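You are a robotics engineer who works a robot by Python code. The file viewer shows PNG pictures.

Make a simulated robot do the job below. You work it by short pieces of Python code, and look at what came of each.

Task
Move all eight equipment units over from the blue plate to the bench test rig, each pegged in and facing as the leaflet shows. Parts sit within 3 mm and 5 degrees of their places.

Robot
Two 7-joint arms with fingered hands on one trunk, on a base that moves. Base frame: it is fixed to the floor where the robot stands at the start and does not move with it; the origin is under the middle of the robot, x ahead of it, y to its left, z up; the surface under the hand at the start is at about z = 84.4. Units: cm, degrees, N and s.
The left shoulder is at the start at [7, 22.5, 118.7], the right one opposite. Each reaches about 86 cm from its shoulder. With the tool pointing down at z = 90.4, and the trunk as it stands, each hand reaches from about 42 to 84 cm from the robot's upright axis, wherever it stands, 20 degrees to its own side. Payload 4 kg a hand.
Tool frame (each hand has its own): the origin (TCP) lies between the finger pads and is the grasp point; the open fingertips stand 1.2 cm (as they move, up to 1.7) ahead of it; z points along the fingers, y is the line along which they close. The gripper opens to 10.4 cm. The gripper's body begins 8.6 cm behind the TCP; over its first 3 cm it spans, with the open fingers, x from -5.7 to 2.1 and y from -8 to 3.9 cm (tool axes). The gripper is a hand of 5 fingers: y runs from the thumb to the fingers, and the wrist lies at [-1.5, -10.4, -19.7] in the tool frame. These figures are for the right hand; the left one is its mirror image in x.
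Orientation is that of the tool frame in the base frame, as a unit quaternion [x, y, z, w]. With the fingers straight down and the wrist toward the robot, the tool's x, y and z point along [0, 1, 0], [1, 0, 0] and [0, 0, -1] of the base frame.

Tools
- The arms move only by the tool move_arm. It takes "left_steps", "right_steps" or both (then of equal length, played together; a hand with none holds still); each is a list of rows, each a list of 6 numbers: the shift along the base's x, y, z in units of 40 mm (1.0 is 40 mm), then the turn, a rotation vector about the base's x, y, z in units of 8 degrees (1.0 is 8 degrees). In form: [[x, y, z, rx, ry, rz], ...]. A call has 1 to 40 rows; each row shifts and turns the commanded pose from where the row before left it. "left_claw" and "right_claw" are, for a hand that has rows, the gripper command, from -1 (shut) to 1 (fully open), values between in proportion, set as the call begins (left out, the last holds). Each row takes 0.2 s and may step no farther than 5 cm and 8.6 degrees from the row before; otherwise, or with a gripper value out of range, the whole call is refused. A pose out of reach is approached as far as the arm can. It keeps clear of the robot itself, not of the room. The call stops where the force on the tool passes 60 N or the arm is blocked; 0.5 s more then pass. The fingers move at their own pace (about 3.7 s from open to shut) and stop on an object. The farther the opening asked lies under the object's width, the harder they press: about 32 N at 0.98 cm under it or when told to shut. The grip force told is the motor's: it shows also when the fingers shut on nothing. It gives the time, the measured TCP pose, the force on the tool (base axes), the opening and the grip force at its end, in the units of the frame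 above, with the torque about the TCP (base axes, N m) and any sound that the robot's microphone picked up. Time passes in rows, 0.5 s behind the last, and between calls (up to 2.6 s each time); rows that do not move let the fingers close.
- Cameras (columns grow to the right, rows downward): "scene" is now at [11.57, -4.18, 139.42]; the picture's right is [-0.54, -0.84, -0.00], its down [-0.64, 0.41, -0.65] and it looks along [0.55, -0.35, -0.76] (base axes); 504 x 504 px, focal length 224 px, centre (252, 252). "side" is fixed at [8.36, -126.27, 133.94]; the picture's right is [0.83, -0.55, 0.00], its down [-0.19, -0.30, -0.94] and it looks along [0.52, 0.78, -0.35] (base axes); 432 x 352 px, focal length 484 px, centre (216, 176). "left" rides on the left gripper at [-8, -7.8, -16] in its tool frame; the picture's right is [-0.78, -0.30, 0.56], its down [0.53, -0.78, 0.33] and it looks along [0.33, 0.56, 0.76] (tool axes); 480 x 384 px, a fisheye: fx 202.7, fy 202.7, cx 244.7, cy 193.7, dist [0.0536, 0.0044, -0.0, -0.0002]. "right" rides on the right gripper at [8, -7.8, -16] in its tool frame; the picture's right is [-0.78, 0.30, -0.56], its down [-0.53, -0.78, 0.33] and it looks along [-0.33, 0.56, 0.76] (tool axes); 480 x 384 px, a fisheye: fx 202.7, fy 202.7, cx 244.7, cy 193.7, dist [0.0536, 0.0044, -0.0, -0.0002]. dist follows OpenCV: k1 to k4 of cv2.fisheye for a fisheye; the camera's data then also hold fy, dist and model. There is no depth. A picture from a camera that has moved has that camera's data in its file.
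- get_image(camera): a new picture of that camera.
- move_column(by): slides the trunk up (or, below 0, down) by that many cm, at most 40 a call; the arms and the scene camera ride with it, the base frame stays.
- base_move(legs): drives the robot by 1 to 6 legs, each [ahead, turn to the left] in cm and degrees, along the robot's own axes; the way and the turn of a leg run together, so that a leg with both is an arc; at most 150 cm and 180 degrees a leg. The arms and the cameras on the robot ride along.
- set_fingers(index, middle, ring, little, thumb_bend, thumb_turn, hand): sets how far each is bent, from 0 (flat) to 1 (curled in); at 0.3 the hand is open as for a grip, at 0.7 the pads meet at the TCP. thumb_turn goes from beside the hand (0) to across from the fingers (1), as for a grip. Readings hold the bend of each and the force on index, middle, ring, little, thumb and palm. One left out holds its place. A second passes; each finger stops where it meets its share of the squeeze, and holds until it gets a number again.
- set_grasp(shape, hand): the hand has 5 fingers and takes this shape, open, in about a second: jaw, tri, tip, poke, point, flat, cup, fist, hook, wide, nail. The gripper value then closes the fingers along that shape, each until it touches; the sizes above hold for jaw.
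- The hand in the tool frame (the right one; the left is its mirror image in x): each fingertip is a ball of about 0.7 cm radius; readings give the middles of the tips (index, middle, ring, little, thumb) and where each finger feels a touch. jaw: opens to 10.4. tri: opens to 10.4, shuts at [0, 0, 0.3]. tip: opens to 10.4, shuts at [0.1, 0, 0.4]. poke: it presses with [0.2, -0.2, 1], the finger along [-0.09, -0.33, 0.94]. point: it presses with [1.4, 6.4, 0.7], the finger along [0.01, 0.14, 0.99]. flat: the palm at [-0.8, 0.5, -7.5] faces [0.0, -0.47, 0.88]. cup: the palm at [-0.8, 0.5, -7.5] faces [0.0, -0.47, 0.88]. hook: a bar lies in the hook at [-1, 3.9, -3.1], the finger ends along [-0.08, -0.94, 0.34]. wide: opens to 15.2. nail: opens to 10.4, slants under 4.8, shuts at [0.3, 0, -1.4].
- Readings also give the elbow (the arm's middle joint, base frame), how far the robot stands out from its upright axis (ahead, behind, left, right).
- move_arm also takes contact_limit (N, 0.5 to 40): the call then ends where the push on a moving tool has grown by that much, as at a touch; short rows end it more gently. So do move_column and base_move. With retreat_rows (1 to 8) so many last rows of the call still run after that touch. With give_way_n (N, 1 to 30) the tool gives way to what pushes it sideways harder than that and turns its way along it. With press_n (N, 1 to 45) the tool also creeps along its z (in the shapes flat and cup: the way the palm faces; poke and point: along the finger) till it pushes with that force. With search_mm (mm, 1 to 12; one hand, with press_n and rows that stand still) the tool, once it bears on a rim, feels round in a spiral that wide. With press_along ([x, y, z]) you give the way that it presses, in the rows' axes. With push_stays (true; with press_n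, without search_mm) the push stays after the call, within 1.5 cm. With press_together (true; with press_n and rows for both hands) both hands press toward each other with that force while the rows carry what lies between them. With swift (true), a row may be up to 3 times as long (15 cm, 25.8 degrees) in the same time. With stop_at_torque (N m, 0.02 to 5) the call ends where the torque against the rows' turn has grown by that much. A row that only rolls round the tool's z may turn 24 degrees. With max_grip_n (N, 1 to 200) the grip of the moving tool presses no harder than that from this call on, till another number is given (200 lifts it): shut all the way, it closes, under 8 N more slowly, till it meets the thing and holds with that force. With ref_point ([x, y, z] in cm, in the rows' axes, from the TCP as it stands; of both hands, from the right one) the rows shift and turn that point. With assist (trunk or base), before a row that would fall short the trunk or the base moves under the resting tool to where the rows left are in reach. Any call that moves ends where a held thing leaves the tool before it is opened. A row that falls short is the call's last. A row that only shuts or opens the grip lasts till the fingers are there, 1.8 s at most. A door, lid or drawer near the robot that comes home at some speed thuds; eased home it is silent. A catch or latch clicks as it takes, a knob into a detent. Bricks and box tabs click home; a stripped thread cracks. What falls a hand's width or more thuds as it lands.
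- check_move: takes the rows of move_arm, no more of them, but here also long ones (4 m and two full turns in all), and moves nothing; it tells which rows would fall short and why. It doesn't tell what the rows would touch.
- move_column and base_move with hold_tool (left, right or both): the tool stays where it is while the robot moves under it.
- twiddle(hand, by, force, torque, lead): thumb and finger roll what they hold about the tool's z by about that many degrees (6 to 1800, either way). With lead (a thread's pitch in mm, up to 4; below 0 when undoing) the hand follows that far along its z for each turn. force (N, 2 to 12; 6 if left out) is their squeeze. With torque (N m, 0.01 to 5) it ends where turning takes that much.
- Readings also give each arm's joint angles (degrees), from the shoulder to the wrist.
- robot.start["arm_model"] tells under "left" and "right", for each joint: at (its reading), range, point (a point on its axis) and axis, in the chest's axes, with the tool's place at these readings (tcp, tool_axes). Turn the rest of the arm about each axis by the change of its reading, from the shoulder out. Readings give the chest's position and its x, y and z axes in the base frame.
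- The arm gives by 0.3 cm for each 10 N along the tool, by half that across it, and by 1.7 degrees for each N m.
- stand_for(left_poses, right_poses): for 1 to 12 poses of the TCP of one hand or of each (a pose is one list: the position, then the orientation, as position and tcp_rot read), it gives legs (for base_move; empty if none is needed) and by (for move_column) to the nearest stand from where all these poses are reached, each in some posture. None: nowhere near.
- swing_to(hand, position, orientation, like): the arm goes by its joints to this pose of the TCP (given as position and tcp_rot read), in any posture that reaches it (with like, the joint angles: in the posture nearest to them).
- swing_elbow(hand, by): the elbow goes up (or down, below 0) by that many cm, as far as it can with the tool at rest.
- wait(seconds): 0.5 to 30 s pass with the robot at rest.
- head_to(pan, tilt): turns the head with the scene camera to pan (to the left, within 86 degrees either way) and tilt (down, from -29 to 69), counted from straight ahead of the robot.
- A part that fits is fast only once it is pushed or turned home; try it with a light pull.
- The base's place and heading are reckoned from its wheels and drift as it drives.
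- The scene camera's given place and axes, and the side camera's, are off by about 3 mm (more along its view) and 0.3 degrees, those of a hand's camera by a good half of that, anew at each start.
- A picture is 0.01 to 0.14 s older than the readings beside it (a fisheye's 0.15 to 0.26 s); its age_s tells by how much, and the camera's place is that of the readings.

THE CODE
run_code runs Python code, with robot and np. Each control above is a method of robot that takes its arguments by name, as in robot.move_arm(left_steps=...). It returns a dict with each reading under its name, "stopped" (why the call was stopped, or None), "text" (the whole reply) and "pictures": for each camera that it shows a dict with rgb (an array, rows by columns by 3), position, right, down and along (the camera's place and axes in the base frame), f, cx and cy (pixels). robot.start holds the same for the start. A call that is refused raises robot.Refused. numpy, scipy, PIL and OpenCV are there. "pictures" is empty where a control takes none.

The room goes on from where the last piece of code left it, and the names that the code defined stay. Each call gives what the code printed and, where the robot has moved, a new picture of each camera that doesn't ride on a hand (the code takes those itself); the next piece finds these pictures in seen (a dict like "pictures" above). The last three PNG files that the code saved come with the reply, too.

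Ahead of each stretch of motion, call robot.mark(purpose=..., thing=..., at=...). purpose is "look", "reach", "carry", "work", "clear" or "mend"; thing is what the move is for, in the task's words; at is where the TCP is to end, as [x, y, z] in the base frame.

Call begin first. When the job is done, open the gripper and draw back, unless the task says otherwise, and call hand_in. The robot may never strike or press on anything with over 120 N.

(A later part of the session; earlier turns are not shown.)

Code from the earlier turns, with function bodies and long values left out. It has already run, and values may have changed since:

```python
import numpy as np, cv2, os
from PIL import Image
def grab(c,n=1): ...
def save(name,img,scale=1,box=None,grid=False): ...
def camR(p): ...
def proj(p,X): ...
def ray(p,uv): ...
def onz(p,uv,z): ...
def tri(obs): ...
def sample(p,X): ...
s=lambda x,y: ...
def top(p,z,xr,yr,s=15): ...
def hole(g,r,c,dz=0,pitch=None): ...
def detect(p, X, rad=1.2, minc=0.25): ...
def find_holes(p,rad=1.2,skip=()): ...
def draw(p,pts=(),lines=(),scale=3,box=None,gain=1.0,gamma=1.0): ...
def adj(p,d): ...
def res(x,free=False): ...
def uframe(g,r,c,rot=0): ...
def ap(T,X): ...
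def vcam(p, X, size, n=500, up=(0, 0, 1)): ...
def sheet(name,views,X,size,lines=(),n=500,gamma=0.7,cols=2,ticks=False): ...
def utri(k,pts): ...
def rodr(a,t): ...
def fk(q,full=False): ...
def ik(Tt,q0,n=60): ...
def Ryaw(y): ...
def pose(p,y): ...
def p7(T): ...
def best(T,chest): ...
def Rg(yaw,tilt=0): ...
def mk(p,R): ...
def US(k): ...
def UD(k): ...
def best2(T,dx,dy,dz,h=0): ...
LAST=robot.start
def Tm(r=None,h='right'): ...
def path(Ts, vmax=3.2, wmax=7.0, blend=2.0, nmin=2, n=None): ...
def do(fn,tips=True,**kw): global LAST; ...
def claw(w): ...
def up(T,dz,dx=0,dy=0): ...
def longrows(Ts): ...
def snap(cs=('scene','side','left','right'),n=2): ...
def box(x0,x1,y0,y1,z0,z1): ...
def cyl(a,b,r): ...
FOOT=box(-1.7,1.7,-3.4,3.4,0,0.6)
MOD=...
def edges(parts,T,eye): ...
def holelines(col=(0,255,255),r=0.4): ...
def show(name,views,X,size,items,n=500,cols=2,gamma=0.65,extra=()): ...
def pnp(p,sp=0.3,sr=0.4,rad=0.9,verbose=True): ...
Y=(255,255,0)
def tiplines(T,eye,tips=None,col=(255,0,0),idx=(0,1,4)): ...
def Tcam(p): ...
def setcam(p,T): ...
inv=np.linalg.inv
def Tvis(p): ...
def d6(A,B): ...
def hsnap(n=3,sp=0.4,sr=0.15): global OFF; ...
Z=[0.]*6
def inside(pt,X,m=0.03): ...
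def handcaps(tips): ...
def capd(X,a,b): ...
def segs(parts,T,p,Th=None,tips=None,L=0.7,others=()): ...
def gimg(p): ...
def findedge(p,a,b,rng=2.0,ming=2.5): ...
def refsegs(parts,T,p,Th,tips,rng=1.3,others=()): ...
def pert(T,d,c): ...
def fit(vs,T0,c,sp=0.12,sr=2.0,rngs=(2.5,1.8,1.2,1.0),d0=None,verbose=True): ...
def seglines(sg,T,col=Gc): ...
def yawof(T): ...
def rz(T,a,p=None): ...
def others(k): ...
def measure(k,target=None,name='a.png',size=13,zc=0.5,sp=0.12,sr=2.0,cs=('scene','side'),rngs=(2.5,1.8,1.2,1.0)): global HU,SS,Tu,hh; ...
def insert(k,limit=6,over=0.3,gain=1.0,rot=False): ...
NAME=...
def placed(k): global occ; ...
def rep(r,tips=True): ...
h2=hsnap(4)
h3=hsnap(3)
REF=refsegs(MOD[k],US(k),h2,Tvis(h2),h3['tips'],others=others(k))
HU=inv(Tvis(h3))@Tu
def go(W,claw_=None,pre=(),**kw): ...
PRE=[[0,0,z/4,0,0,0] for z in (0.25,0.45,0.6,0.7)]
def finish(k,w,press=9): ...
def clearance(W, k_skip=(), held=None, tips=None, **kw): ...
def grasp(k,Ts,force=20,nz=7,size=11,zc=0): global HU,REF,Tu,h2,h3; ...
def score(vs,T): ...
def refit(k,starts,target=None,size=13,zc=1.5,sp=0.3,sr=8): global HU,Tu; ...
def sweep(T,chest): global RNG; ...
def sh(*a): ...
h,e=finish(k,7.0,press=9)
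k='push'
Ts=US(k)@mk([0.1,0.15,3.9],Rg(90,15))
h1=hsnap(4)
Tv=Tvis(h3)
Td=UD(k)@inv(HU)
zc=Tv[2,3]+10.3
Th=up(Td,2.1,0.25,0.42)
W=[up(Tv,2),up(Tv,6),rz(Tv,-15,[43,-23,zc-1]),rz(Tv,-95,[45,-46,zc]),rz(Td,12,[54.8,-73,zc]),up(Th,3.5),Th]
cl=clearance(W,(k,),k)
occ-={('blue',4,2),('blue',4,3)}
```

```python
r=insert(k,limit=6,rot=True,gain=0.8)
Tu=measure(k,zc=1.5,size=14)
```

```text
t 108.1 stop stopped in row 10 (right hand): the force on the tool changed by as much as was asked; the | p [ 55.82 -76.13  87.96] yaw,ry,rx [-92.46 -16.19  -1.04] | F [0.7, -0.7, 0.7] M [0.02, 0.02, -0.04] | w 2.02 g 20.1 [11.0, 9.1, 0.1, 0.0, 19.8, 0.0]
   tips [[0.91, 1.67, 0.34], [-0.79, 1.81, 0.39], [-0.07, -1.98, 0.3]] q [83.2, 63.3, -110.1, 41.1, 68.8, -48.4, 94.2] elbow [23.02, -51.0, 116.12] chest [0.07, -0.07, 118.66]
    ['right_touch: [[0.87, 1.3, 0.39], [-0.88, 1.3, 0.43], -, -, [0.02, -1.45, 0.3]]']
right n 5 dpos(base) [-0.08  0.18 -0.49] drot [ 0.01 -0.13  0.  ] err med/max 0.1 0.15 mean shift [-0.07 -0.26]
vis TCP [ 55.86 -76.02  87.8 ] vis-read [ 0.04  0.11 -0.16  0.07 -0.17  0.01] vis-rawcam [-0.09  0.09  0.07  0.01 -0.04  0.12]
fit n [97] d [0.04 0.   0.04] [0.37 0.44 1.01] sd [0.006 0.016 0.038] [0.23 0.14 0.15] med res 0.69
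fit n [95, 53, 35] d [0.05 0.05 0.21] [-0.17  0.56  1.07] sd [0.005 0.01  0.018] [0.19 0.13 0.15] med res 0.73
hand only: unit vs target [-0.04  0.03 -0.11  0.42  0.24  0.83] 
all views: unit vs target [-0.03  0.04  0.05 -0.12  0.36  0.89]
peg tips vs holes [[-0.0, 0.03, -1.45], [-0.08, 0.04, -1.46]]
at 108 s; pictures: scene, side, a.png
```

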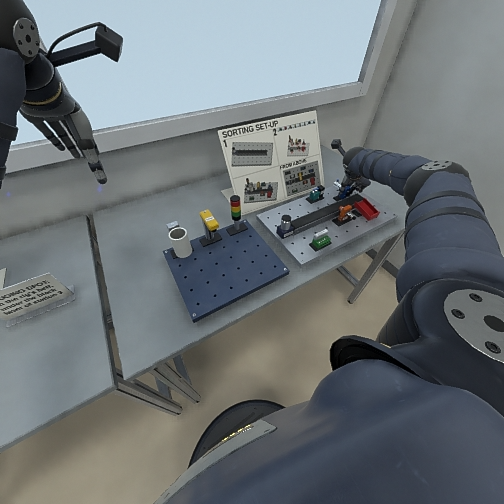

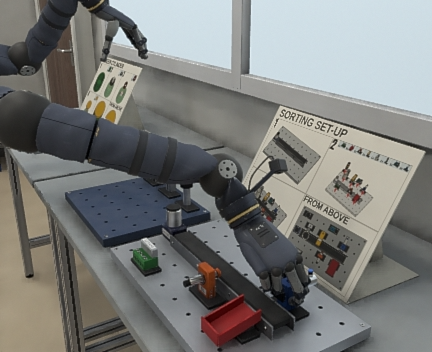

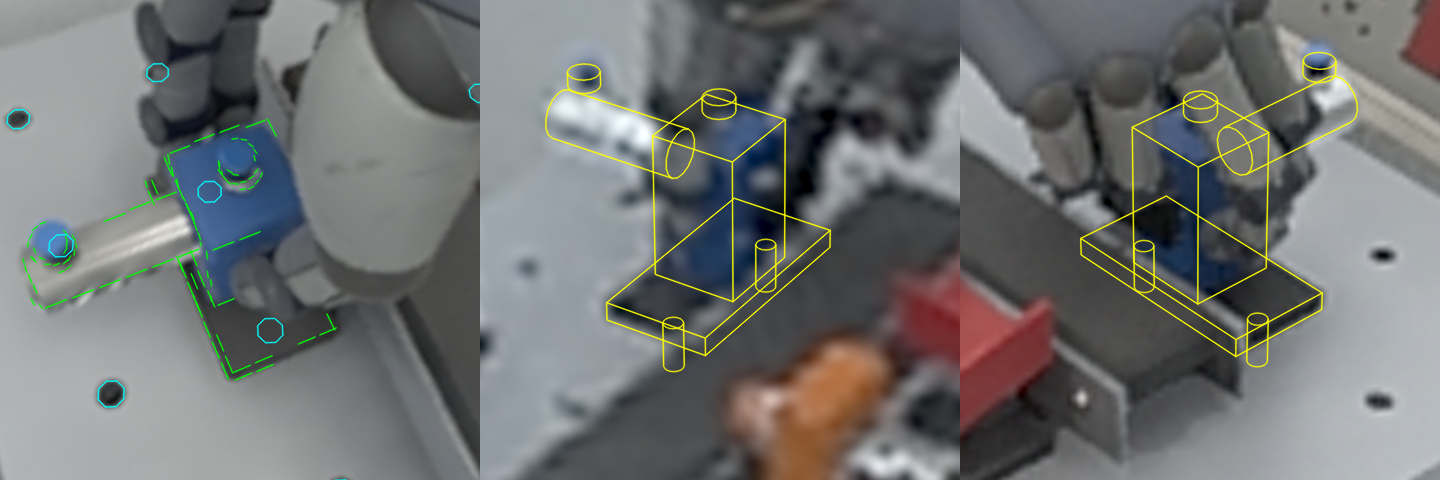

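```python
h,e=finish(k,5.6,press=9)
assert np.abs(e[:3]).max()<0.22 and LAST['right_gripper_width']>4.6
placed(k)
k='mag'; Tv=Tvis(h); Ts=US(k)@mk([-2.8,0,10.8],Rg(0)); Th=up(Ts,3.8,-0.2,-0.2); zc=84.35+18.5
W=[Tv,up(Tv,6),mk([54.5,-68,zc-4],Rg(-82,12)),mk([54.5,-36,zc],Rg(-30,3)),mk([59.5,-13,zc],Th[:3,:3]),up(Th,1.5),Th]
cl=clearance(W); print(cl, clearance(W[2:],tips=[[.9,5.9,.4],[-.9,5.9,.4],[0,0,0],[0,0,0],[0,-5.9,.2]]))
assert min(v for j,v in cl.items() if j not in('mag','push'))>1.0
rows=path(W,wmax=7.8); TL=Tm(h='left'); lr=path([TL,up(TL,0,-5,19)],n=14); lr=lr+[Z]*(len(rows)-len(lr))
c=robot.check_move(right_steps=rows,left_steps=lr); print(len(rows),c['text'][:300])
assert c['text'].count('every row')>=1 and 'short' not in c['text']
robot.mark(purpose='reach',thing=NAME[k],at=Ts[:3,3].tolist())
r=do(robot.move_arm,right_steps=rows,left_steps=lr,right_claw=1)
OFF=np.array([0.2,0.2,0]); h1=hsnap(4); print('to grasp',d6(Tvis(h1),Ts))
Image.fromarray(np.hstack([show(None,[h1],Ts[:3,3]-[0,0,2],18,it,n=600,cols=1,extra=tiplines(Tvis(h1),h1['position'])+holelines()) for it in ([],[(MOD[j],US(j),Y) for j in ('mag','yel')])])).save('a.png')
```

```text
t 108.7 stop  | p [ 55.83 -76.14  87.92] yaw,ry,rx [-92.46 -16.3   -1.05] | F [-0.9, 0.7, 5.7] M [0.04, 0.01, 0.0] | w 2.03 g 20.1 [11.1, 9.0, 0.0, 0.0, 20.6, 0.0]
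    ['right_mean force: [0.41, -0.17, 3.29]', 'right_touch: [[0.9, 1.28, 0.41], [-0.77, 1.32, 0.43], -, -, [-0.04, -1.53, 0.31]]']
t 111.4 stop  | p [ 55.85 -76.16  87.94] yaw,ry,rx [-92.46 -16.19  -1.04] | F [0.5, -0.5, -0.3] M [0.0, -0.01, 0.0] | w 5.64 g 0.1 [0.0, 0.0, 0.0, 0.0, 0.0, 0.0]
   tips [[0.82, 3.51, 0.52], [-0.82, 3.52, 0.42], [-0.08, -3.64, 0.27]] q [83.0, 63.2, -109.8, 41.0, 68.7, -48.3, 94.1] elbow [23.26, -50.89, 115.88] chest [0.08, -0.02, 118.64]
    ['right_mean force: [-0.09, -0.08, -0.16]']
right n 5 dpos(base) [-0.06 -0.01  0.02] drot [ 0.02 -0.11 -0.  ] err med/max 0.13 0.17 mean shift [0.02 0.01]
vis TCP [ 55.88 -76.04  87.78] vis-read [ 0.03  0.12 -0.16  0.03 -0.15  0.02] vis-rawcam [-0.1   0.1   0.07  0.01 -0.03  0.1 ]
fit n [97] d [-0.02  0.04 -0.09] [ 0.22 -0.02  0.85] sd [0.011 0.02  0.038] [0.24 0.14 0.16] med res 0.75
released vs place [-0.02  0.04 -0.09  0.22 -0.02  0.85]
{'grn': 13.5, 'valve': 4.5, 'org': 7.2, 'push': 1.0, 'red': 1.3, 'mag': 0.9, 'yel': 5.3, 'tower': 3.9, 'motor': 8.2, 'leaflet': 11.4} {'grn': 12.8, 'valve': 9.5, 'org': 9.7, 'push': 7.1, 'red': 10.6, 'mag': 1.4, 'yel': 5.4, 'tower': 3.7, 'motor': 8.0, 'leaflet': 17.2}
26 every row is in reach
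left fingertips at the last pose, as now bent (base frame): [[61.8, 17.4, 117.8], [61.9, 19.1, 117.7], [62.0, 20.8, 118.1], [61.7, 22.3, 120.0], [50.1, 18.0, 117.9]]
right fingertips at the last pose, as now bent (base frame): [[63.9, -9.9, 98.1], [63.8, -11.5, 98.2], [59.5, -1
t 117.1 stop  | p [ 60.49 -10.66  98.63] yaw,ry,rx [-2.11  0.08  0.08] | F [0.5, -0.2, 0.9] M [0.02, -0.01, -0.06] | w 9.54 g 0.1 [0.0, 0.0, 0.1, 0.0, 0.0, 0.0]
   tips [[0.88, 5.78, 0.19], [-0.86, 5.86, 0.34], [0.03, -5.89, 0.11]] q [100.5, 32.8, -104.3, 100.0, 60.8, -68.7, 77.9] elbow [35.43, -38.86, 123.44] chest [0.01, -0.04, 118.59]
    ["left joints allow a turn about the tool's z of: [130.0, -120.0]"]
right n 26 dpos(base) [-0.08 -0.05 -0.06] drot [-0.01 -0.1   0.09] err med/max 0.06 0.13 mean shift [ 0.1  -0.14]
vis TCP [ 60.6  -10.48  98.55] vis-read [ 0.11  0.18 -0.08  0.13  0.01 -0.03] vis-rawcam [ 0.11 -0.02  0.07  0.13  0.04 -0.05]
to grasp [-0.05  0.1  -3.41 -0.21 -0.09  0.07]
at 117 s; pictures: scene, side, a.png
```

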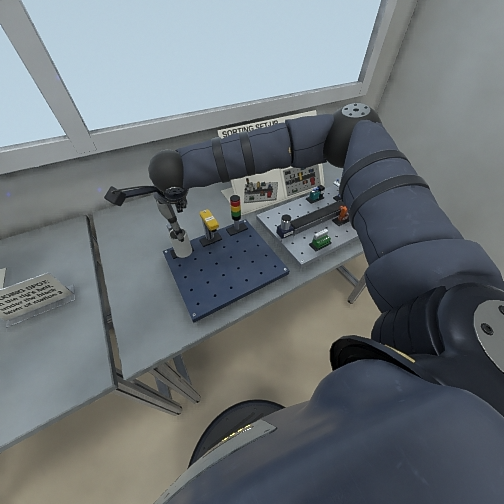

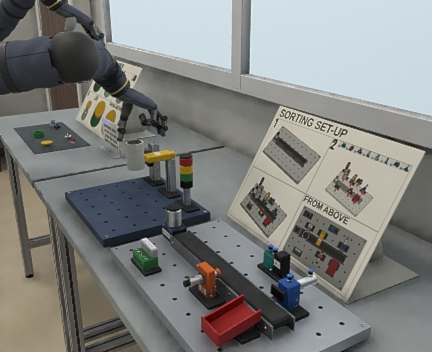

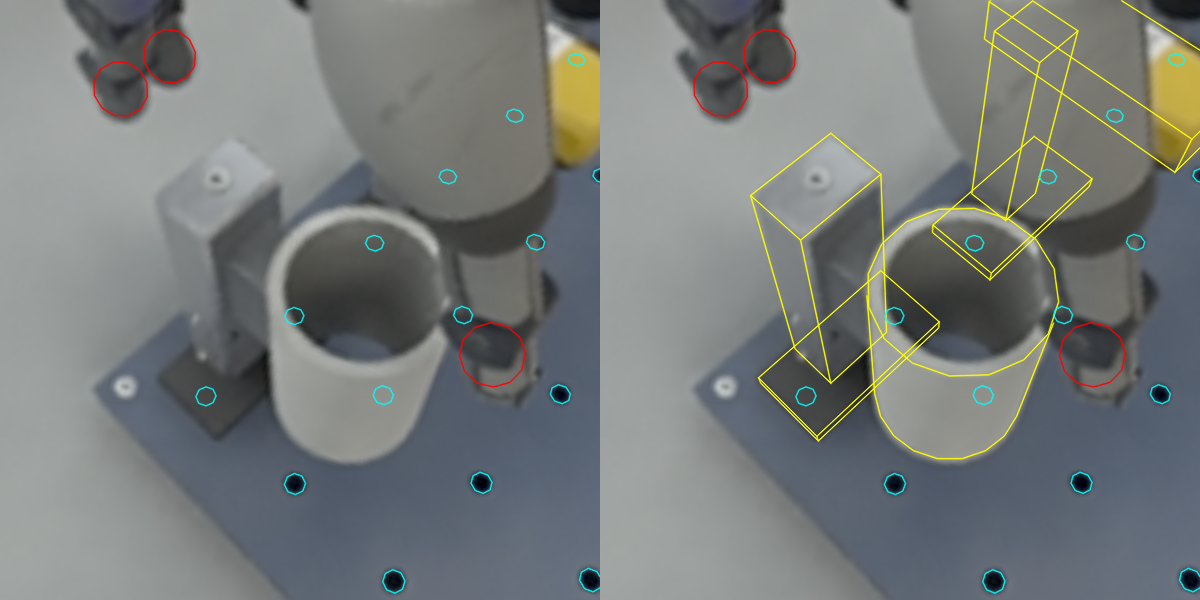

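```python
MOD['mag']=[FOOT,box(-.45,1.55,-1.5,1.5,.6,11.35),cyl([-5,0,5.5],[-5,0,12.5],2.43),cyl([-5,0,12.3],[-5,0,12.51],2.0)]
def grasp(k,Ts,force=20,nz=7,size=11,zc=0,fixz=False):
    global h2,h3,REF,Tu,HU
    do(robot.move_arm,right_steps=path([Tvis(h1),up(Ts,2.0),Ts],vmax=1.3,nmin=3,blend=0.8),tips=False)
    h2=hsnap(4); e=d6(Tvis(h2),Ts); print('to grasp',e)
    assert np.abs(e[:2]).max()<0.3 and LAST['stopped'] is None
    do(robot.move_arm,right_steps=[[e[0]/4,e[1]/4,e[2]/4 if fixz else 0,0,0,0]]+[Z]*nz,right_claw=-1,max_grip_n=force)
    h3=hsnap(3)
    REF=refsegs(MOD[k],US(k),h2,Tvis(h2),h3['tips'],others=others(k))
    Tu=fit([(h3,REF,0.3)],US(k),US(k)[:3,3]); HU=inv(Tvis(h3))@Tu; X=Ts[:3,3]+[0,0,zc]
    S=snap(('side',))
    Image.fromarray(np.hstack([show(None,[h2],X,size,[],n=480,cols=1,extra=seglines(REF,US(k))),show(None,[h3],X,size,[],n=480,cols=1,extra=seglines(REF,Tu)),show(None,[S['side']],X,size+6,[],n=480,cols=1)])).save('a.png')
Ts=US(k)@mk([-2.75,0,10.85],Rg(0))
grasp(k,Ts,20,nz=5,zc=-2,size=15)
```

```text
t 120.3 stop  | p [ 60.25 -10.24  95.32] yaw,ry,rx [-2.11 -0.24 -0.25] | F [-0.7, -0.3, -1.4] M [-0.01, -0.02, 0.0] | w 9.54 g 0.1 [0.1, 0.0, 0.1, 0.1, 0.0, 0.1]
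right n 23 dpos(base) [ 0.12 -0.34  0.29] drot [ 0.11 -0.12  0.17] err med/max 0.06 5.65 mean shift [-0.14  0.37]
vis TCP [ 60.51 -10.32  95.51] vis-read [ 0.26 -0.08  0.19  0.26 -0.1   0.04] vis-rawcam [ 0.1  -0.11  0.35  0.18 -0.07 -0.08]
to grasp [ 0.08 -0.06 -0.31 -0.02  0.34 -0.  ]
t 123.4 stop  | p [ 60.24 -10.45  95.35] yaw,ry,rx [-2.11 -0.16 -0.17] | F [-2.2, 0.1, 0.6] M [-0.02, 0.12, -0.04] | w 8.15 g 20.1 [10.9, 10.0, 0.0, 0.0, 22.2, 0.1]
   tips [[0.88, 5.1, 0.35], [-0.87, 5.12, 0.39], [0.16, -4.83, 0.27]] q [97.0, 32.2, -105.5, 99.8, 56.2, -67.3, 80.4] elbow [35.69, -38.41, 121.74] chest [-0.01, -0.0, 118.59]
    ['right_mean force: [-1.21, 0.36, 0.47]', 'right_touch: [[0.95, 4.6, -0.14], [-0.82, 4.54, 0.42], -, -, [-0.01, -4.28, 0.19]]']
right n 22 dpos(base) [-0.    0.1  -0.28] drot [0.17 0.   0.15] err med/max 0.08 0.14 mean shift [-0.12 -0.49]
vis TCP [ 60.55 -10.39  95.26] vis-read [ 0.31  0.06 -0.09  0.19 -0.19 -0.04] vis-rawcam [ 0.12 -0.11  0.08  0.05 -0.18  0.01]
fit n [93] d [ 0.01 -0.   -0.02] [0.09 0.1  0.85] sd [0.017 0.013 0.039] [0.09 0.08 0.13] med res 0.33
at 123 s; pictures: scene, side, a.png
```

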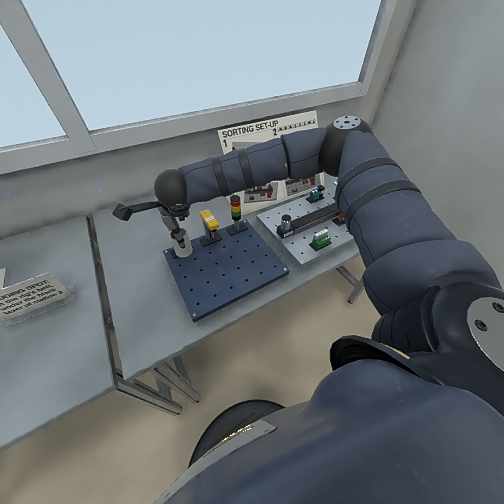

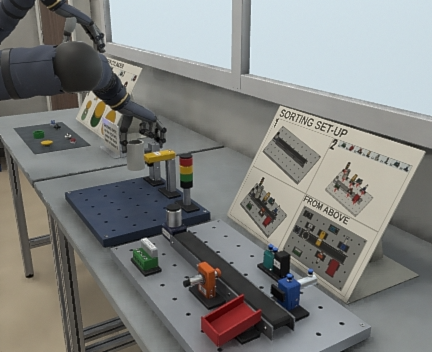

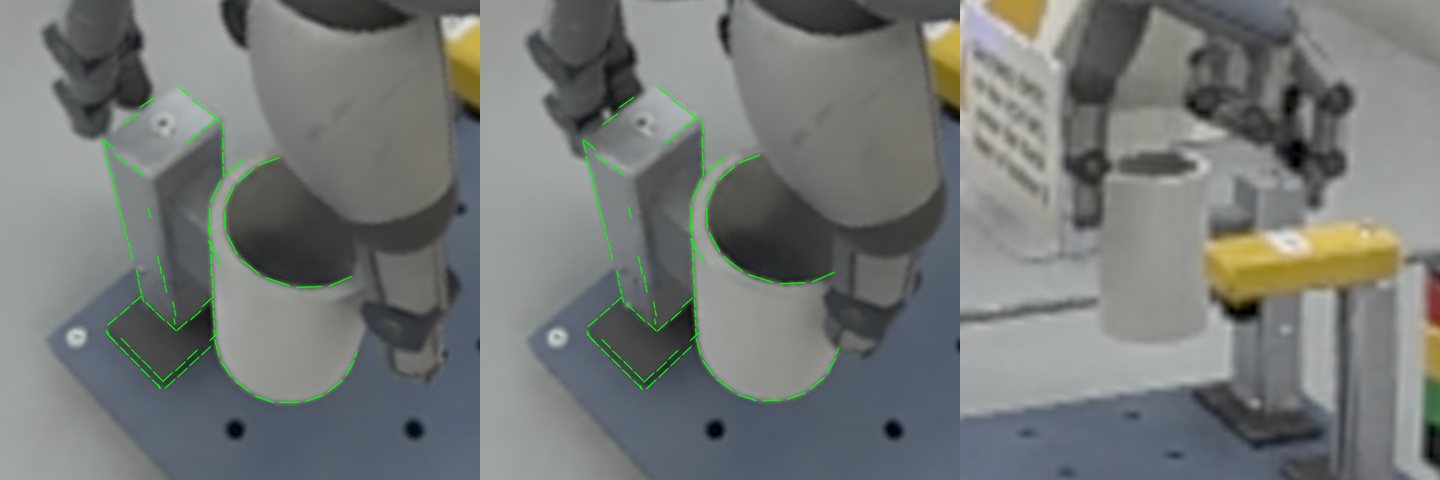

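```python
Tv=Tvis(h3); Td=UD(k)@inv(HU); zc=Tv[2,3]+15.8; Th=up(Td,2.4,0.1,0.1)
W=[up(Tv,2),up(Tv,5),up(Tv,15.8,-3,-2),mk([54.6,-25,zc],Tv[:3,:3]),mk([54.2,-47,zc-4.5],Td[:3,:3]),up(Th,4),Th]
cl=clearance(W,(k,),k); print(cl); assert min(cl.values())>1.5
robot.mark(purpose='carry',thing=NAME[k],at=Td[:3,3].tolist())
r=go(W,pre=PRE,vmax=2.9)
occ-={('blue',0,0),('blue',0,1)}; OFF=np.array([0.15,0.1,-0.05])
Tu=measure(k,zc=5,size=18,sr=3,rngs=(4,2.5,1.8,1.2,1.0))
```

```text
{'grn': 6.9, 'valve': 8.6, 'org': 10.8, 'push': 18.4, 'red': 19.6, 'yel': 2.5, 'tower': 2.2, 'motor': 2.8, 'leaflet': 11.5}
27 rows
t 129.8 stop  | p [ 53.82 -50.61  97.68] yaw,ry,rx [-2.92 -0.16 -0.17] | F [-0.3, -0.1, -3.0] M [-0.02, 0.05, 0.03] | w 8.06 g 20.0 [11.7, 11.2, 0.0, 0.0, 22.3, 0.0]
   tips [[0.85, 5.0, 0.45], [-0.9, 5.05, 0.31], [-0.02, -4.84, 0.3]] q [98.7, 83.9, -101.6, 94.4, 80.1, -51.0, 17.3] elbow [12.48, -55.25, 119.03] chest [0.05, -0.07, 118.59]
    ['right_touch: [[0.95, 4.64, 0.14], [-0.94, 4.66, 0.37], -, -, [-0.1, -4.28, 0.16]]']
right n 22 dpos(base) [ 0.27 -0.14 -0.03] drot [-0.01 -0.14  0.08] err med/max 0.06 0.14 mean shift [-0.25  0.05]
vis TCP [ 54.23 -50.6   97.57] vis-read [ 0.41  0.01 -0.11  0.17  0.04  0.  ] vis-rawcam [ 0.22 -0.07 -0.    0.13  0.05 -0.04]
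fit n [94] d [-0.    0.    0.03] [ 1.07 -0.15  0.25] sd [0.018 0.017 0.04 ] [0.1  0.08 0.14] med res 0.48
fit n [94, 89, 103] d [-0.04  0.03  0.11] [ 0.99 -0.26  0.28] sd [0.009 0.009 0.014] [0.08 0.07 0.12] med res 0.68
hand only: unit vs target [0.14 0.22 2.32 1.14 0.19 0.33] 
all views: unit vs target [0.12 0.24 2.41 1.06 0.07 0.36]
peg tips vs holes [[0.1, 0.27, 0.95], [0.13, 0.27, 0.86]]
at 130 s; pictures: scene, side, a.png
```

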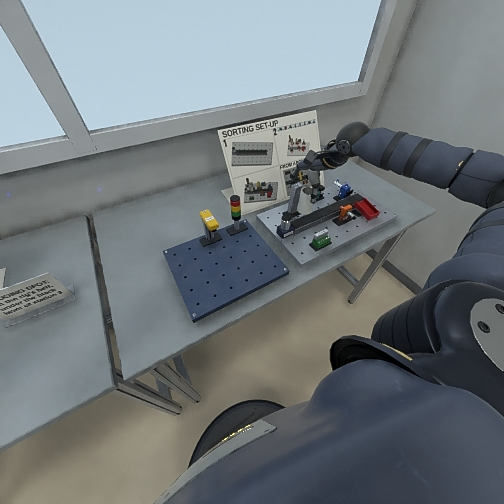

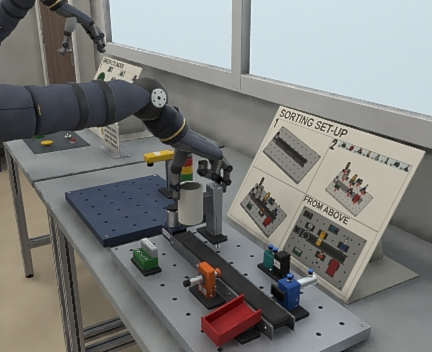

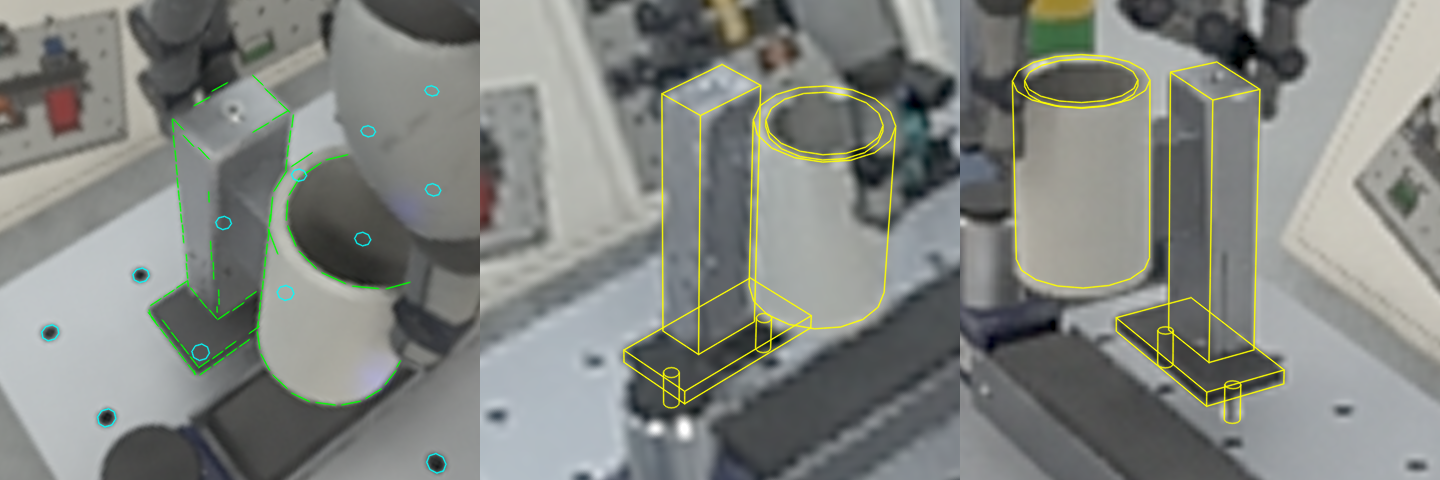

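```python
Tv=Tvis(hh); Tt=up(UD(k),1.95)@inv(HU); print(d6(Tv,Tt))
r=do(robot.move_arm,right_steps=path([Tv,Tt],vmax=1.2,wmax=4,nmin=3),tips=False)
Tu=measure(k,zc=1,size=12)
save('b.png',255*(hh['rgb']/255)**0.8,2.2)
```

```text
[-0.13 -0.02 -0.46 -1.06 -0.07 -0.36]
t 130.9 stop  | p [ 53.88 -50.6   97.29] yaw,ry,rx [-3.49 -0.37 -1.07] | F [-0.4, 0.1, -3.1] M [0.03, 0.09, 0.01] | w 8.07 g 19.8 [11.2, 11.0, 0.0, 0.0, 21.6, 0.0]
    ['right_touch: [[0.95, 4.58, 0.1], [-0.9, 4.71, 0.42], -, -, [-0.12, -4.37, 0.08]]']
right n 21 dpos(base) [-0.1  -0.11  0.16] drot [ 0.15 -0.48 -0.13] err med/max 0.08 0.16 mean shift [ 0.16 -0.14]
vis TCP [ 54.2  -50.56  97.27] vis-read [ 0.32  0.04 -0.02  0.36  0.13  0.37] vis-rawcam [ 0.23 -0.1   0.25  0.35  0.2   0.31]
fit n [92] d [ 0.03 -0.02 -0.05] [ 0.19  0.09 -0.02] sd [0.017 0.017 0.039] [0.1  0.08 0.13] med res 0.47
fit n [92, 90, 99] d [ 0.03 -0.03 -0.07] [0.18 0.03 0.03] sd [0.009 0.009 0.014] [0.08 0.06 0.12] med res 0.61
hand only: unit vs target [0.13 0.15 2.06 0.55 0.02 0.14] 
all views: unit vs target [ 0.15  0.15  2.05  0.54 -0.03  0.19]
peg tips vs holes [[0.14, 0.16, 0.57], [0.15, 0.16, 0.52]]
at 131 s; pictures: scene, side, a.png, b.png
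```

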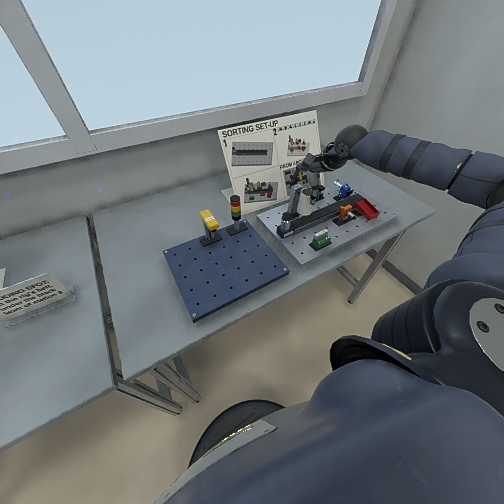

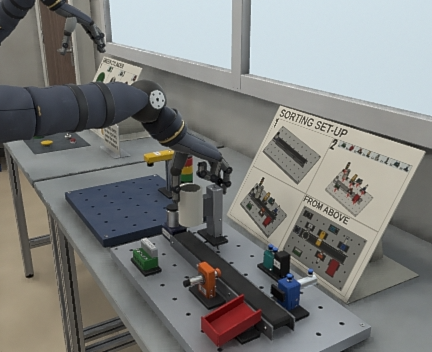

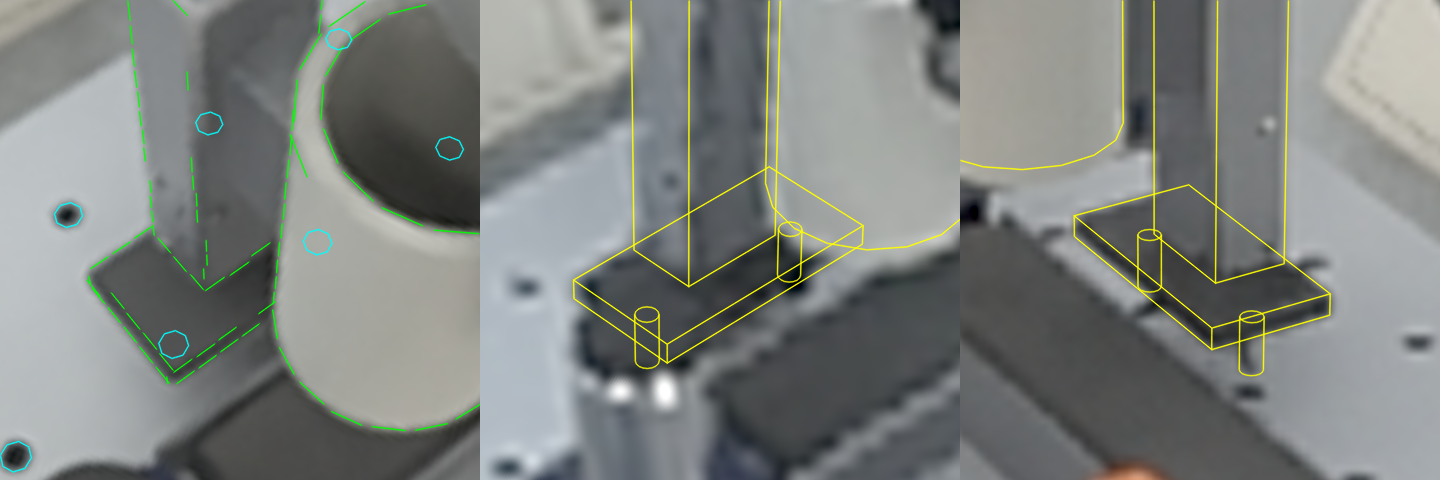

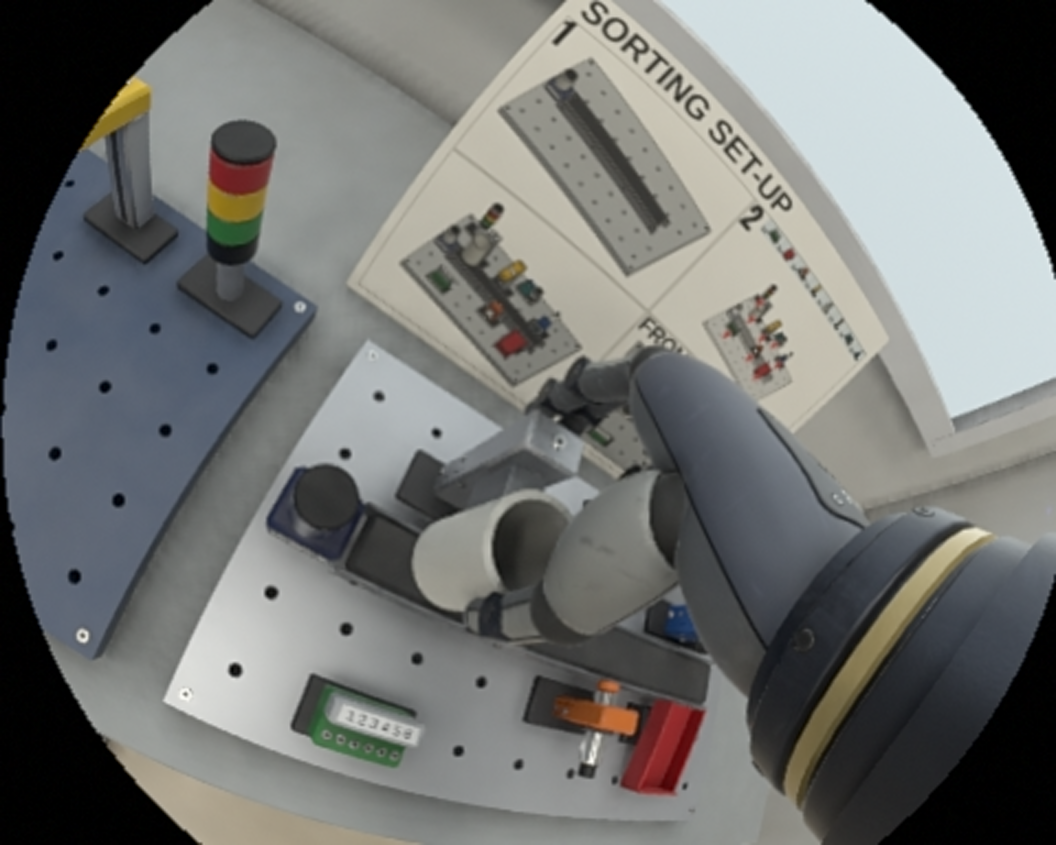

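```python
r=insert(k,limit=4,gain=0.8)
Tu=measure(k,zc=3,size=15,sr=3)
```

```text
t 133.7 stop stopped in row 10 (right hand): the force on the tool changed by as much as was asked; the | p [ 53.83 -50.65  95.31] yaw,ry,rx [-3.49 -0.37 -1.07] | F [-1.6, 0.3, -1.1] M [0.0, 0.11, 0.02] | w 8.25 g 20.1 [10.9, 9.8, 0.1, 0.0, 21.0, 0.1]
   tips [[0.85, 5.0, 0.45], [-0.92, 4.96, 0.4], [0.07, -4.76, 0.29]] q [95.7, 83.7, -102.6, 94.8, 77.0, -47.5, 19.9] elbow [12.61, -55.33, 118.88] chest [0.02, -0.03, 118.59]
    ['right_touch: [[0.91, 4.6, 0.11], [-0.93, 4.6, 0.32], -, -, [-0.08, -4.35, 0.02]]']
right n 20 dpos(base) [ 0.04 -0.11  0.  ] drot [ 0.01 -0.24  0.07] err med/max 0.06 0.14 mean shift [-0.   -0.03]
vis TCP [ 54.17 -50.66  95.25] vis-read [ 0.34 -0.01 -0.06  0.2   0.09  0.07] vis-rawcam [ 0.18 -0.01  0.16  0.27  0.07 -0.01]
fit n [93] d [-0.02 -0.01 -0.07] [-0.34  0.3  -0.15] sd [0.017 0.017 0.038] [0.1  0.08 0.13] med res 0.55
fit n [93, 89, 96] d [-0.07  0.03  0.01] [-0.42  0.23 -0.13] sd [0.009 0.009 0.014] [0.08 0.07 0.12] med res 0.69
hand only: unit vs target [ 0.04 -0.08 -0.05  0.03  0.23 -0.26] 
all views: unit vs target [ 0.01 -0.06  0.03 -0.04  0.16 -0.24]
peg tips vs holes [[0.02, -0.06, -1.47], [-0.0, -0.06, -1.47]]
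at 134 s; pictures: scene, side, a.png
```

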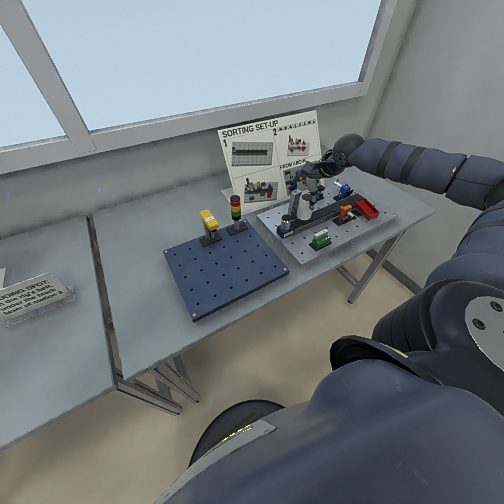

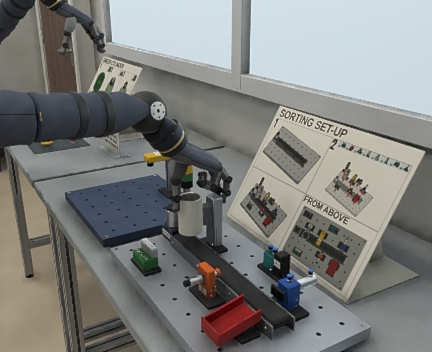

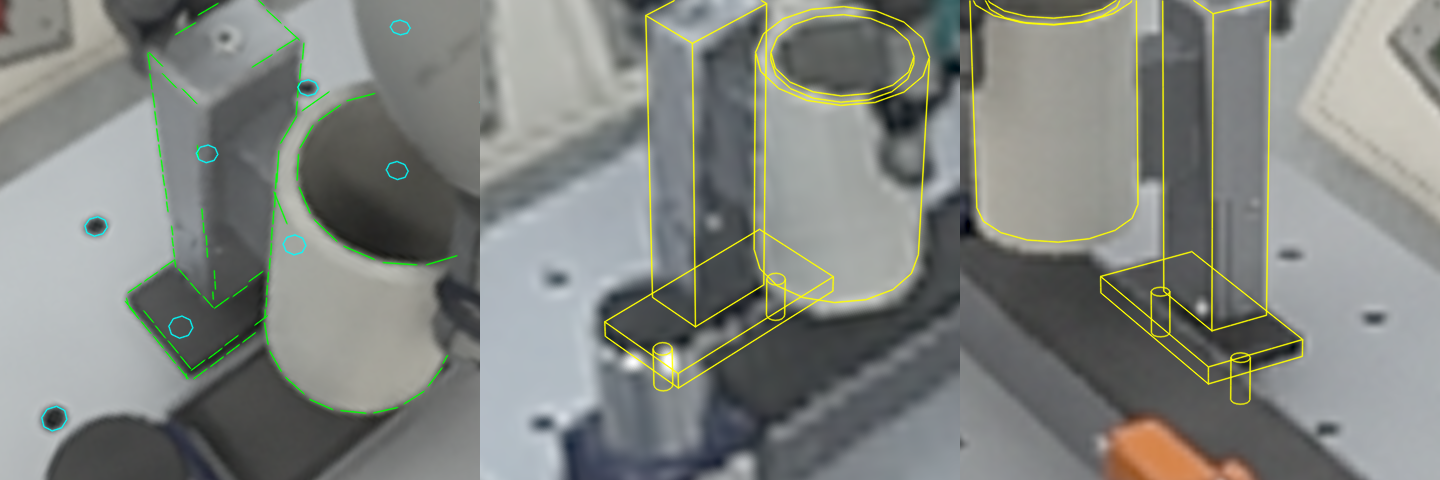

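```python
h,e=finish(k,10.4,press=6)
assert np.abs(e[:3]).max()<0.22 and LAST['right_gripper_width']>9.3
placed(k)
BIAS=mk([-0.15,0.25,0.3],np.eye(3))
k='yel'; Tv=Tvis(h); Ts=US(k)@mk([-2.3,0,11.35],Rg(0))@BIAS; Th=up(Ts,3.0); zc=84.35+17.3
W=[Tv,up(Tv,4.8),mk([55,-46,zc],Tv[:3,:3]),mk([60.3,-23.5,zc],Th[:3,:3]),up(Th,1.2),Th]
cl=clearance(W); print(cl)
assert min(v for j,v in cl.items() if j not in('mag','yel'))>1.5
robot.mark(purpose='reach',thing=NAME[k],at=Ts[:3,3].tolist())
r=go(W)
OFF=np.array([0.3,0.05,0]); h1=hsnap(4); print('to grasp',d6(Tvis(h1),Ts))
MOD['yel']=[FOOT,box(-.45,1.55,-1,1,.6,10.2),box(-6.2,1.55,-1.45,1.45,10.2,11.75)]
S=snap(('side',))
Image.fromarray(np.hstack([show(None,[p],Ts[:3,3]-[0,0,3],18,[(MOD[k],US(k),(255,0,255))],n=600,cols=1,extra=tiplines(Tvis(h1)@inv(BIAS),p['position'])) for p in (h1,pnp(S['side']))])).save('a.png')
```

```text
t 134.4 stop  | p [ 53.81 -50.65  95.27] yaw,ry,rx [-3.49 -0.54 -1.07] | F [-0.2, 0.5, 2.5] M [0.03, 0.17, 0.05] | w 8.25 g 19.7 [10.7, 9.9, 0.0, 0.0, 21.2, 0.0]
    ['right_mean force: [-0.93, 1.02, 0.74]', 'right_touch: [[0.87, 4.63, 0.09], [-0.94, 4.62, 0.4], -, -, [-0.01, -4.42, 0.2]]']
t 138.2 stop  | p [ 53.91 -50.73  95.24] yaw,ry,rx [-3.49 -0.54 -1.07] | F [0.3, 0.4, -0.1] M [0.0, -0.02, -0.02] | w 9.7 g 0.0 [0.1, 0.0, 0.0, 0.1, 0.1, 0.1]
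   tips [[0.9, 5.91, 0.3], [-0.93, 5.87, 0.34], [-0.02, -5.92, 0.1]] q [95.4, 83.9, -102.5, 95.0, 76.6, -47.1, 20.2] elbow [12.64, -54.87, 118.93] chest [0.04, 0.02, 118.74]
    ['right_mean force: [-0.12, 0.06, -0.32]']
right n 20 dpos(base) [-0.15  0.08  0.12] drot [ 0.01 -0.15 -0.  ] err med/max 0.06 0.15 mean shift [ 0.16 -0.15]
vis TCP [ 54.11 -50.62  95.28] vis-read [0.2  0.11 0.04 0.13 0.   0.04] vis-rawcam [ 0.14 -0.04  0.11  0.12  0.13  0.09]
fit n [92] d [-0.   -0.07 -0.03] [ 0.01  0.25 -0.74] sd [0.019 0.014 0.041] [0.1  0.08 0.13] med res 0.52
released vs place [-0.   -0.07 -0.03  0.01  0.25 -0.74]
{'grn': 7.0, 'valve': 12.4, 'org': 13.2, 'push': 19.9, 'red': 20.3, 'mag': 0.2, 'yel': 1.7, 'tower': 2.6, 'motor': 6.6, 'leaflet': 13.7}
14 rows
t 141.4 stop  | p [ 60.81 -20.8   97.97] yaw,ry,rx [-1.62  0.   -0.32] | F [1.1, -0.3, 0.4] M [0.01, 0.02, -0.01] | w 9.7 g 0.1 [0.0, 0.0, 0.0, 0.1, 0.0, 0.0]
   tips [[0.9, 5.91, 0.3], [-0.93, 5.87, 0.34], [-0.02, -5.92, 0.1]] q [95.6, 47.9, -99.0, 102.3, 59.5, -65.8, 64.4] elbow [30.57, -45.95, 120.57] chest [0.05, 0.02, 118.73]
right n 30 dpos(base) [-0.06 -0.05  0.31] drot [ 0.03 -0.12  0.1 ] err med/max 0.08 0.21 mean shift [0.08 0.06]
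vis TCP [ 61.04 -20.74  98.25] vis-read [0.23 0.06 0.28 0.2  0.04 0.01] vis-rawcam [ 0.2  -0.14  0.36  0.11 -0.03 -0.05]
to grasp [-0.11  0.19 -2.85  0.13 -0.04 -0.46]
side n 34 dpos(base) [ 0.03 -0.   -0.02] drot [ 0.01 -0.01  0.  ] err med/max 0.08 0.23 mean shift [-0. -0.]
at 141 s; pictures: scene, side, a.png
```

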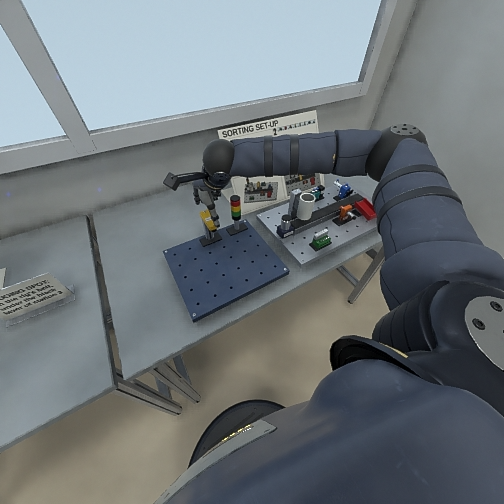

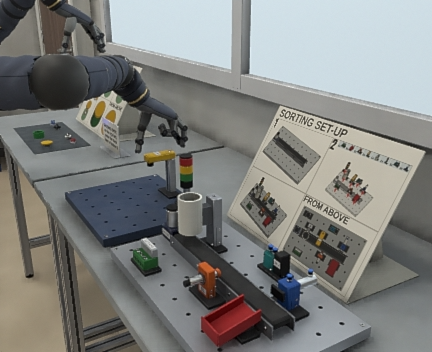

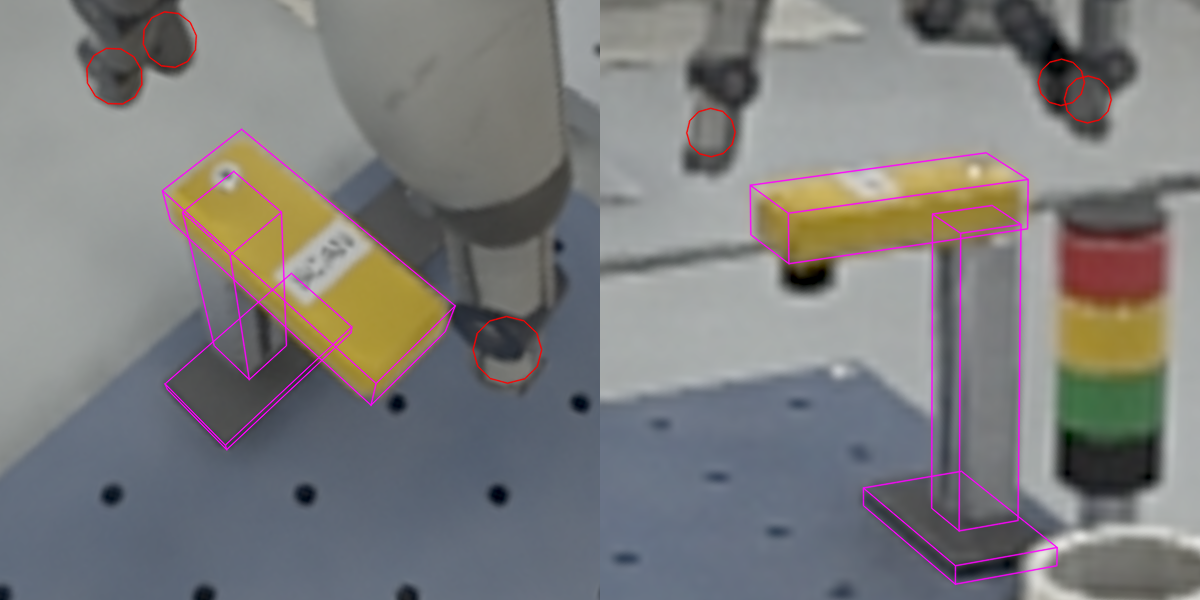

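```python
Ts=US(k)@mk([-2.1,-0.12,11.08],Rg(0))
grasp(k,Ts,20,nz=6,zc=-2,size=15,fixz=True)
```

```text
t 144.8 stop  | p [ 60.55 -20.49  95.28] yaw,ry,rx [-2.11  0.   -0.16] | F [0.3, 0.2, 0.6] M [0.0, 0.01, 0.01] | w 9.7 g 0.1 [0.0, 0.1, 0.0, 0.1, 0.0, 0.0]
right n 27 dpos(base) [ 0.01 -0.02 -0.31] drot [-0.   -0.1   0.02] err med/max 0.08 0.21 mean shift [-0.01 -0.19]
vis TCP [ 60.79 -20.44  95.24] vis-read [ 0.24  0.05 -0.04  0.04  0.01  0.03] vis-rawcam [ 0.03 -0.08  0.09  0.15  0.08  0.  ]
to grasp [ 0.09 -0.08  0.19  0.13 -0.01  0.  ]
t 146.8 stop  | p [ 60.65 -20.55  95.4 ] yaw,ry,rx [-2.11  0.09 -0.24] | F [-1.0, 0.2, 1.0] M [-0.02, 0.06, -0.02] | w 7.39 g 20.2 [8.9, 9.3, 0.0, 0.0, 18.3, 0.1]
   tips [[0.85, 4.21, 0.4], [-0.84, 4.18, 0.4], [0.04, -4.56, 0.33]] q [93.6, 47.2, -101.0, 102.2, 56.4, -63.8, 67.4] elbow [31.06, -45.52, 119.84] chest [0.04, 0.03, 118.75]
    ['right_mean force: [0.04, -0.09, -0.09]', 'right_touch: [[0.88, 3.81, 0.39], [-0.86, 3.79, 0.39], -, -, [-0.02, -3.93, 0.35]]']
right n 27 dpos(base) [ 0.04 -0.01 -0.06] drot [ 0.06 -0.1   0.14] err med/max 0.07 0.15 mean shift [-0.06 -0.14]
vis TCP [ 60.93 -20.47  95.28] vis-read [ 0.28  0.08 -0.12  0.15 -0.02 -0.02] vis-rawcam [ 0.19 -0.    0.2   0.2  -0.07 -0.06]
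fit n [74] d [-0.01 -0.01  0.01] [-0.08 -0.48  0.14] sd [0.02  0.015 0.052] [0.11 0.1  0.18] med res 0.19
at 147 s; pictures: scene, side, a.png
```

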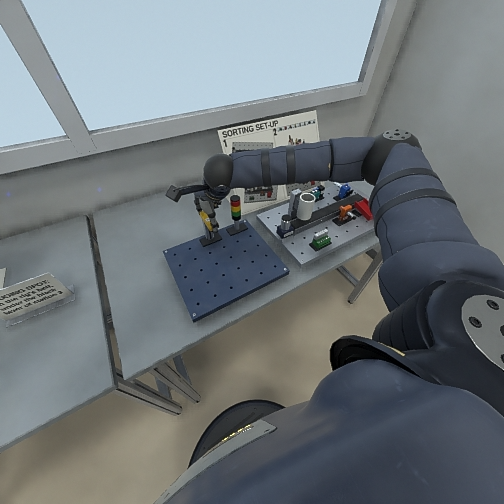

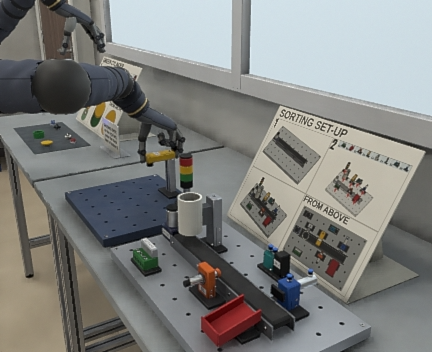

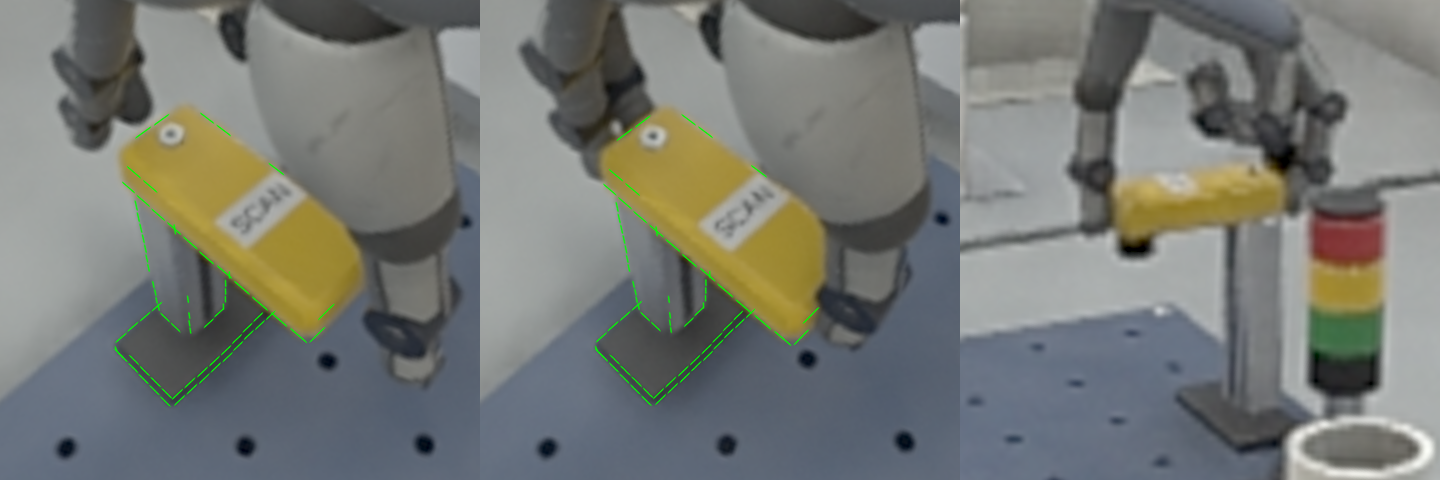

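```python
Tv=Tvis(h3); Td=UD(k)@inv(HU); zc=Tv[2,3]+17; Th=up(Td,2.25,-0.05,0.0)
W=[up(Tv,2),up(Tv,6),up(Tv,17,-1.5,-1),mk([54.6,-60,zc],Td[:3,:3]),up(Th,8),Th]
cl=clearance(W,(k,),k,blend=3); print(cl); assert min(cl.values())>1.5
robot.mark(purpose='carry',thing=NAME[k],at=Td[:3,3].tolist())
r=go(W,pre=PRE,vmax=2.9,blend=3)
occ-={('blue',0,2),('blue',0,3)}; OFF=np.array([0.25,0.05,-0.05])
Tu=measure(k,zc=5,size=18,sr=3,rngs=(4,2.5,1.8,1.2,1.0))
```

```text
{'grn': 12.0, 'valve': 2.3, 'org': 5.7, 'push': 8.4, 'red': 10.6, 'mag': 3.6, 'tower': 2.0, 'motor': 9.1, 'leaflet': 11.3}
30 rows
t 153.3 stop  | p [ 54.   -60.96  97.54] yaw,ry,rx [-2.43  0.73 -0.23] | F [-0.1, -0.6, -1.8] M [0.0, 0.04, 0.0] | w 7.44 g 20.1 [9.2, 9.2, 0.0, 0.1, 18.4, 0.0]
   tips [[0.84, 4.2, 0.39], [-0.94, 4.25, 0.41], [0.04, -4.56, 0.33]] q [94.5, 82.0, -97.5, 72.8, 96.3, -51.3, -8.7] elbow [13.35, -54.67, 118.86] chest [0.07, -0.01, 118.75]
    ['right_touch: [[0.9, 3.75, 0.41], [-0.88, 3.79, 0.38], -, -, [0.05, -4.01, 0.32]]']
right n 18 dpos(base) [ 0.12 -0.04  0.06] drot [ 0.   -0.13  0.1 ] err med/max 0.06 0.25 mean shift [-0.12 -0.07]
vis TCP [ 54.37 -60.91  97.53] vis-read [ 0.37  0.05 -0.01  0.14  0.01 -0.  ] vis-rawcam [ 0.2  -0.06  0.06  0.18  0.04 -0.07]
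fit n [74] d [-0.   -0.01  0.  ] [-0.25 -0.11 -0.09] sd [0.022 0.023 0.052] [0.11 0.1  0.18] med res 0.39
fit n [74, 65, 81] d [ 0.   -0.02 -0.01] [-0.21 -0.15 -0.16] sd [0.013 0.009 0.015] [0.09 0.09 0.16] med res 0.59
hand only: unit vs target [-0.21 -0.25  2.25 -0.33  0.09 -0.26] 
all views: unit vs target [-0.2  -0.26  2.24 -0.28  0.05 -0.34]
peg tips vs holes [[-0.18, -0.26, 0.73], [-0.21, -0.26, 0.75]]
at 153 s; pictures: scene, side, a.png
```

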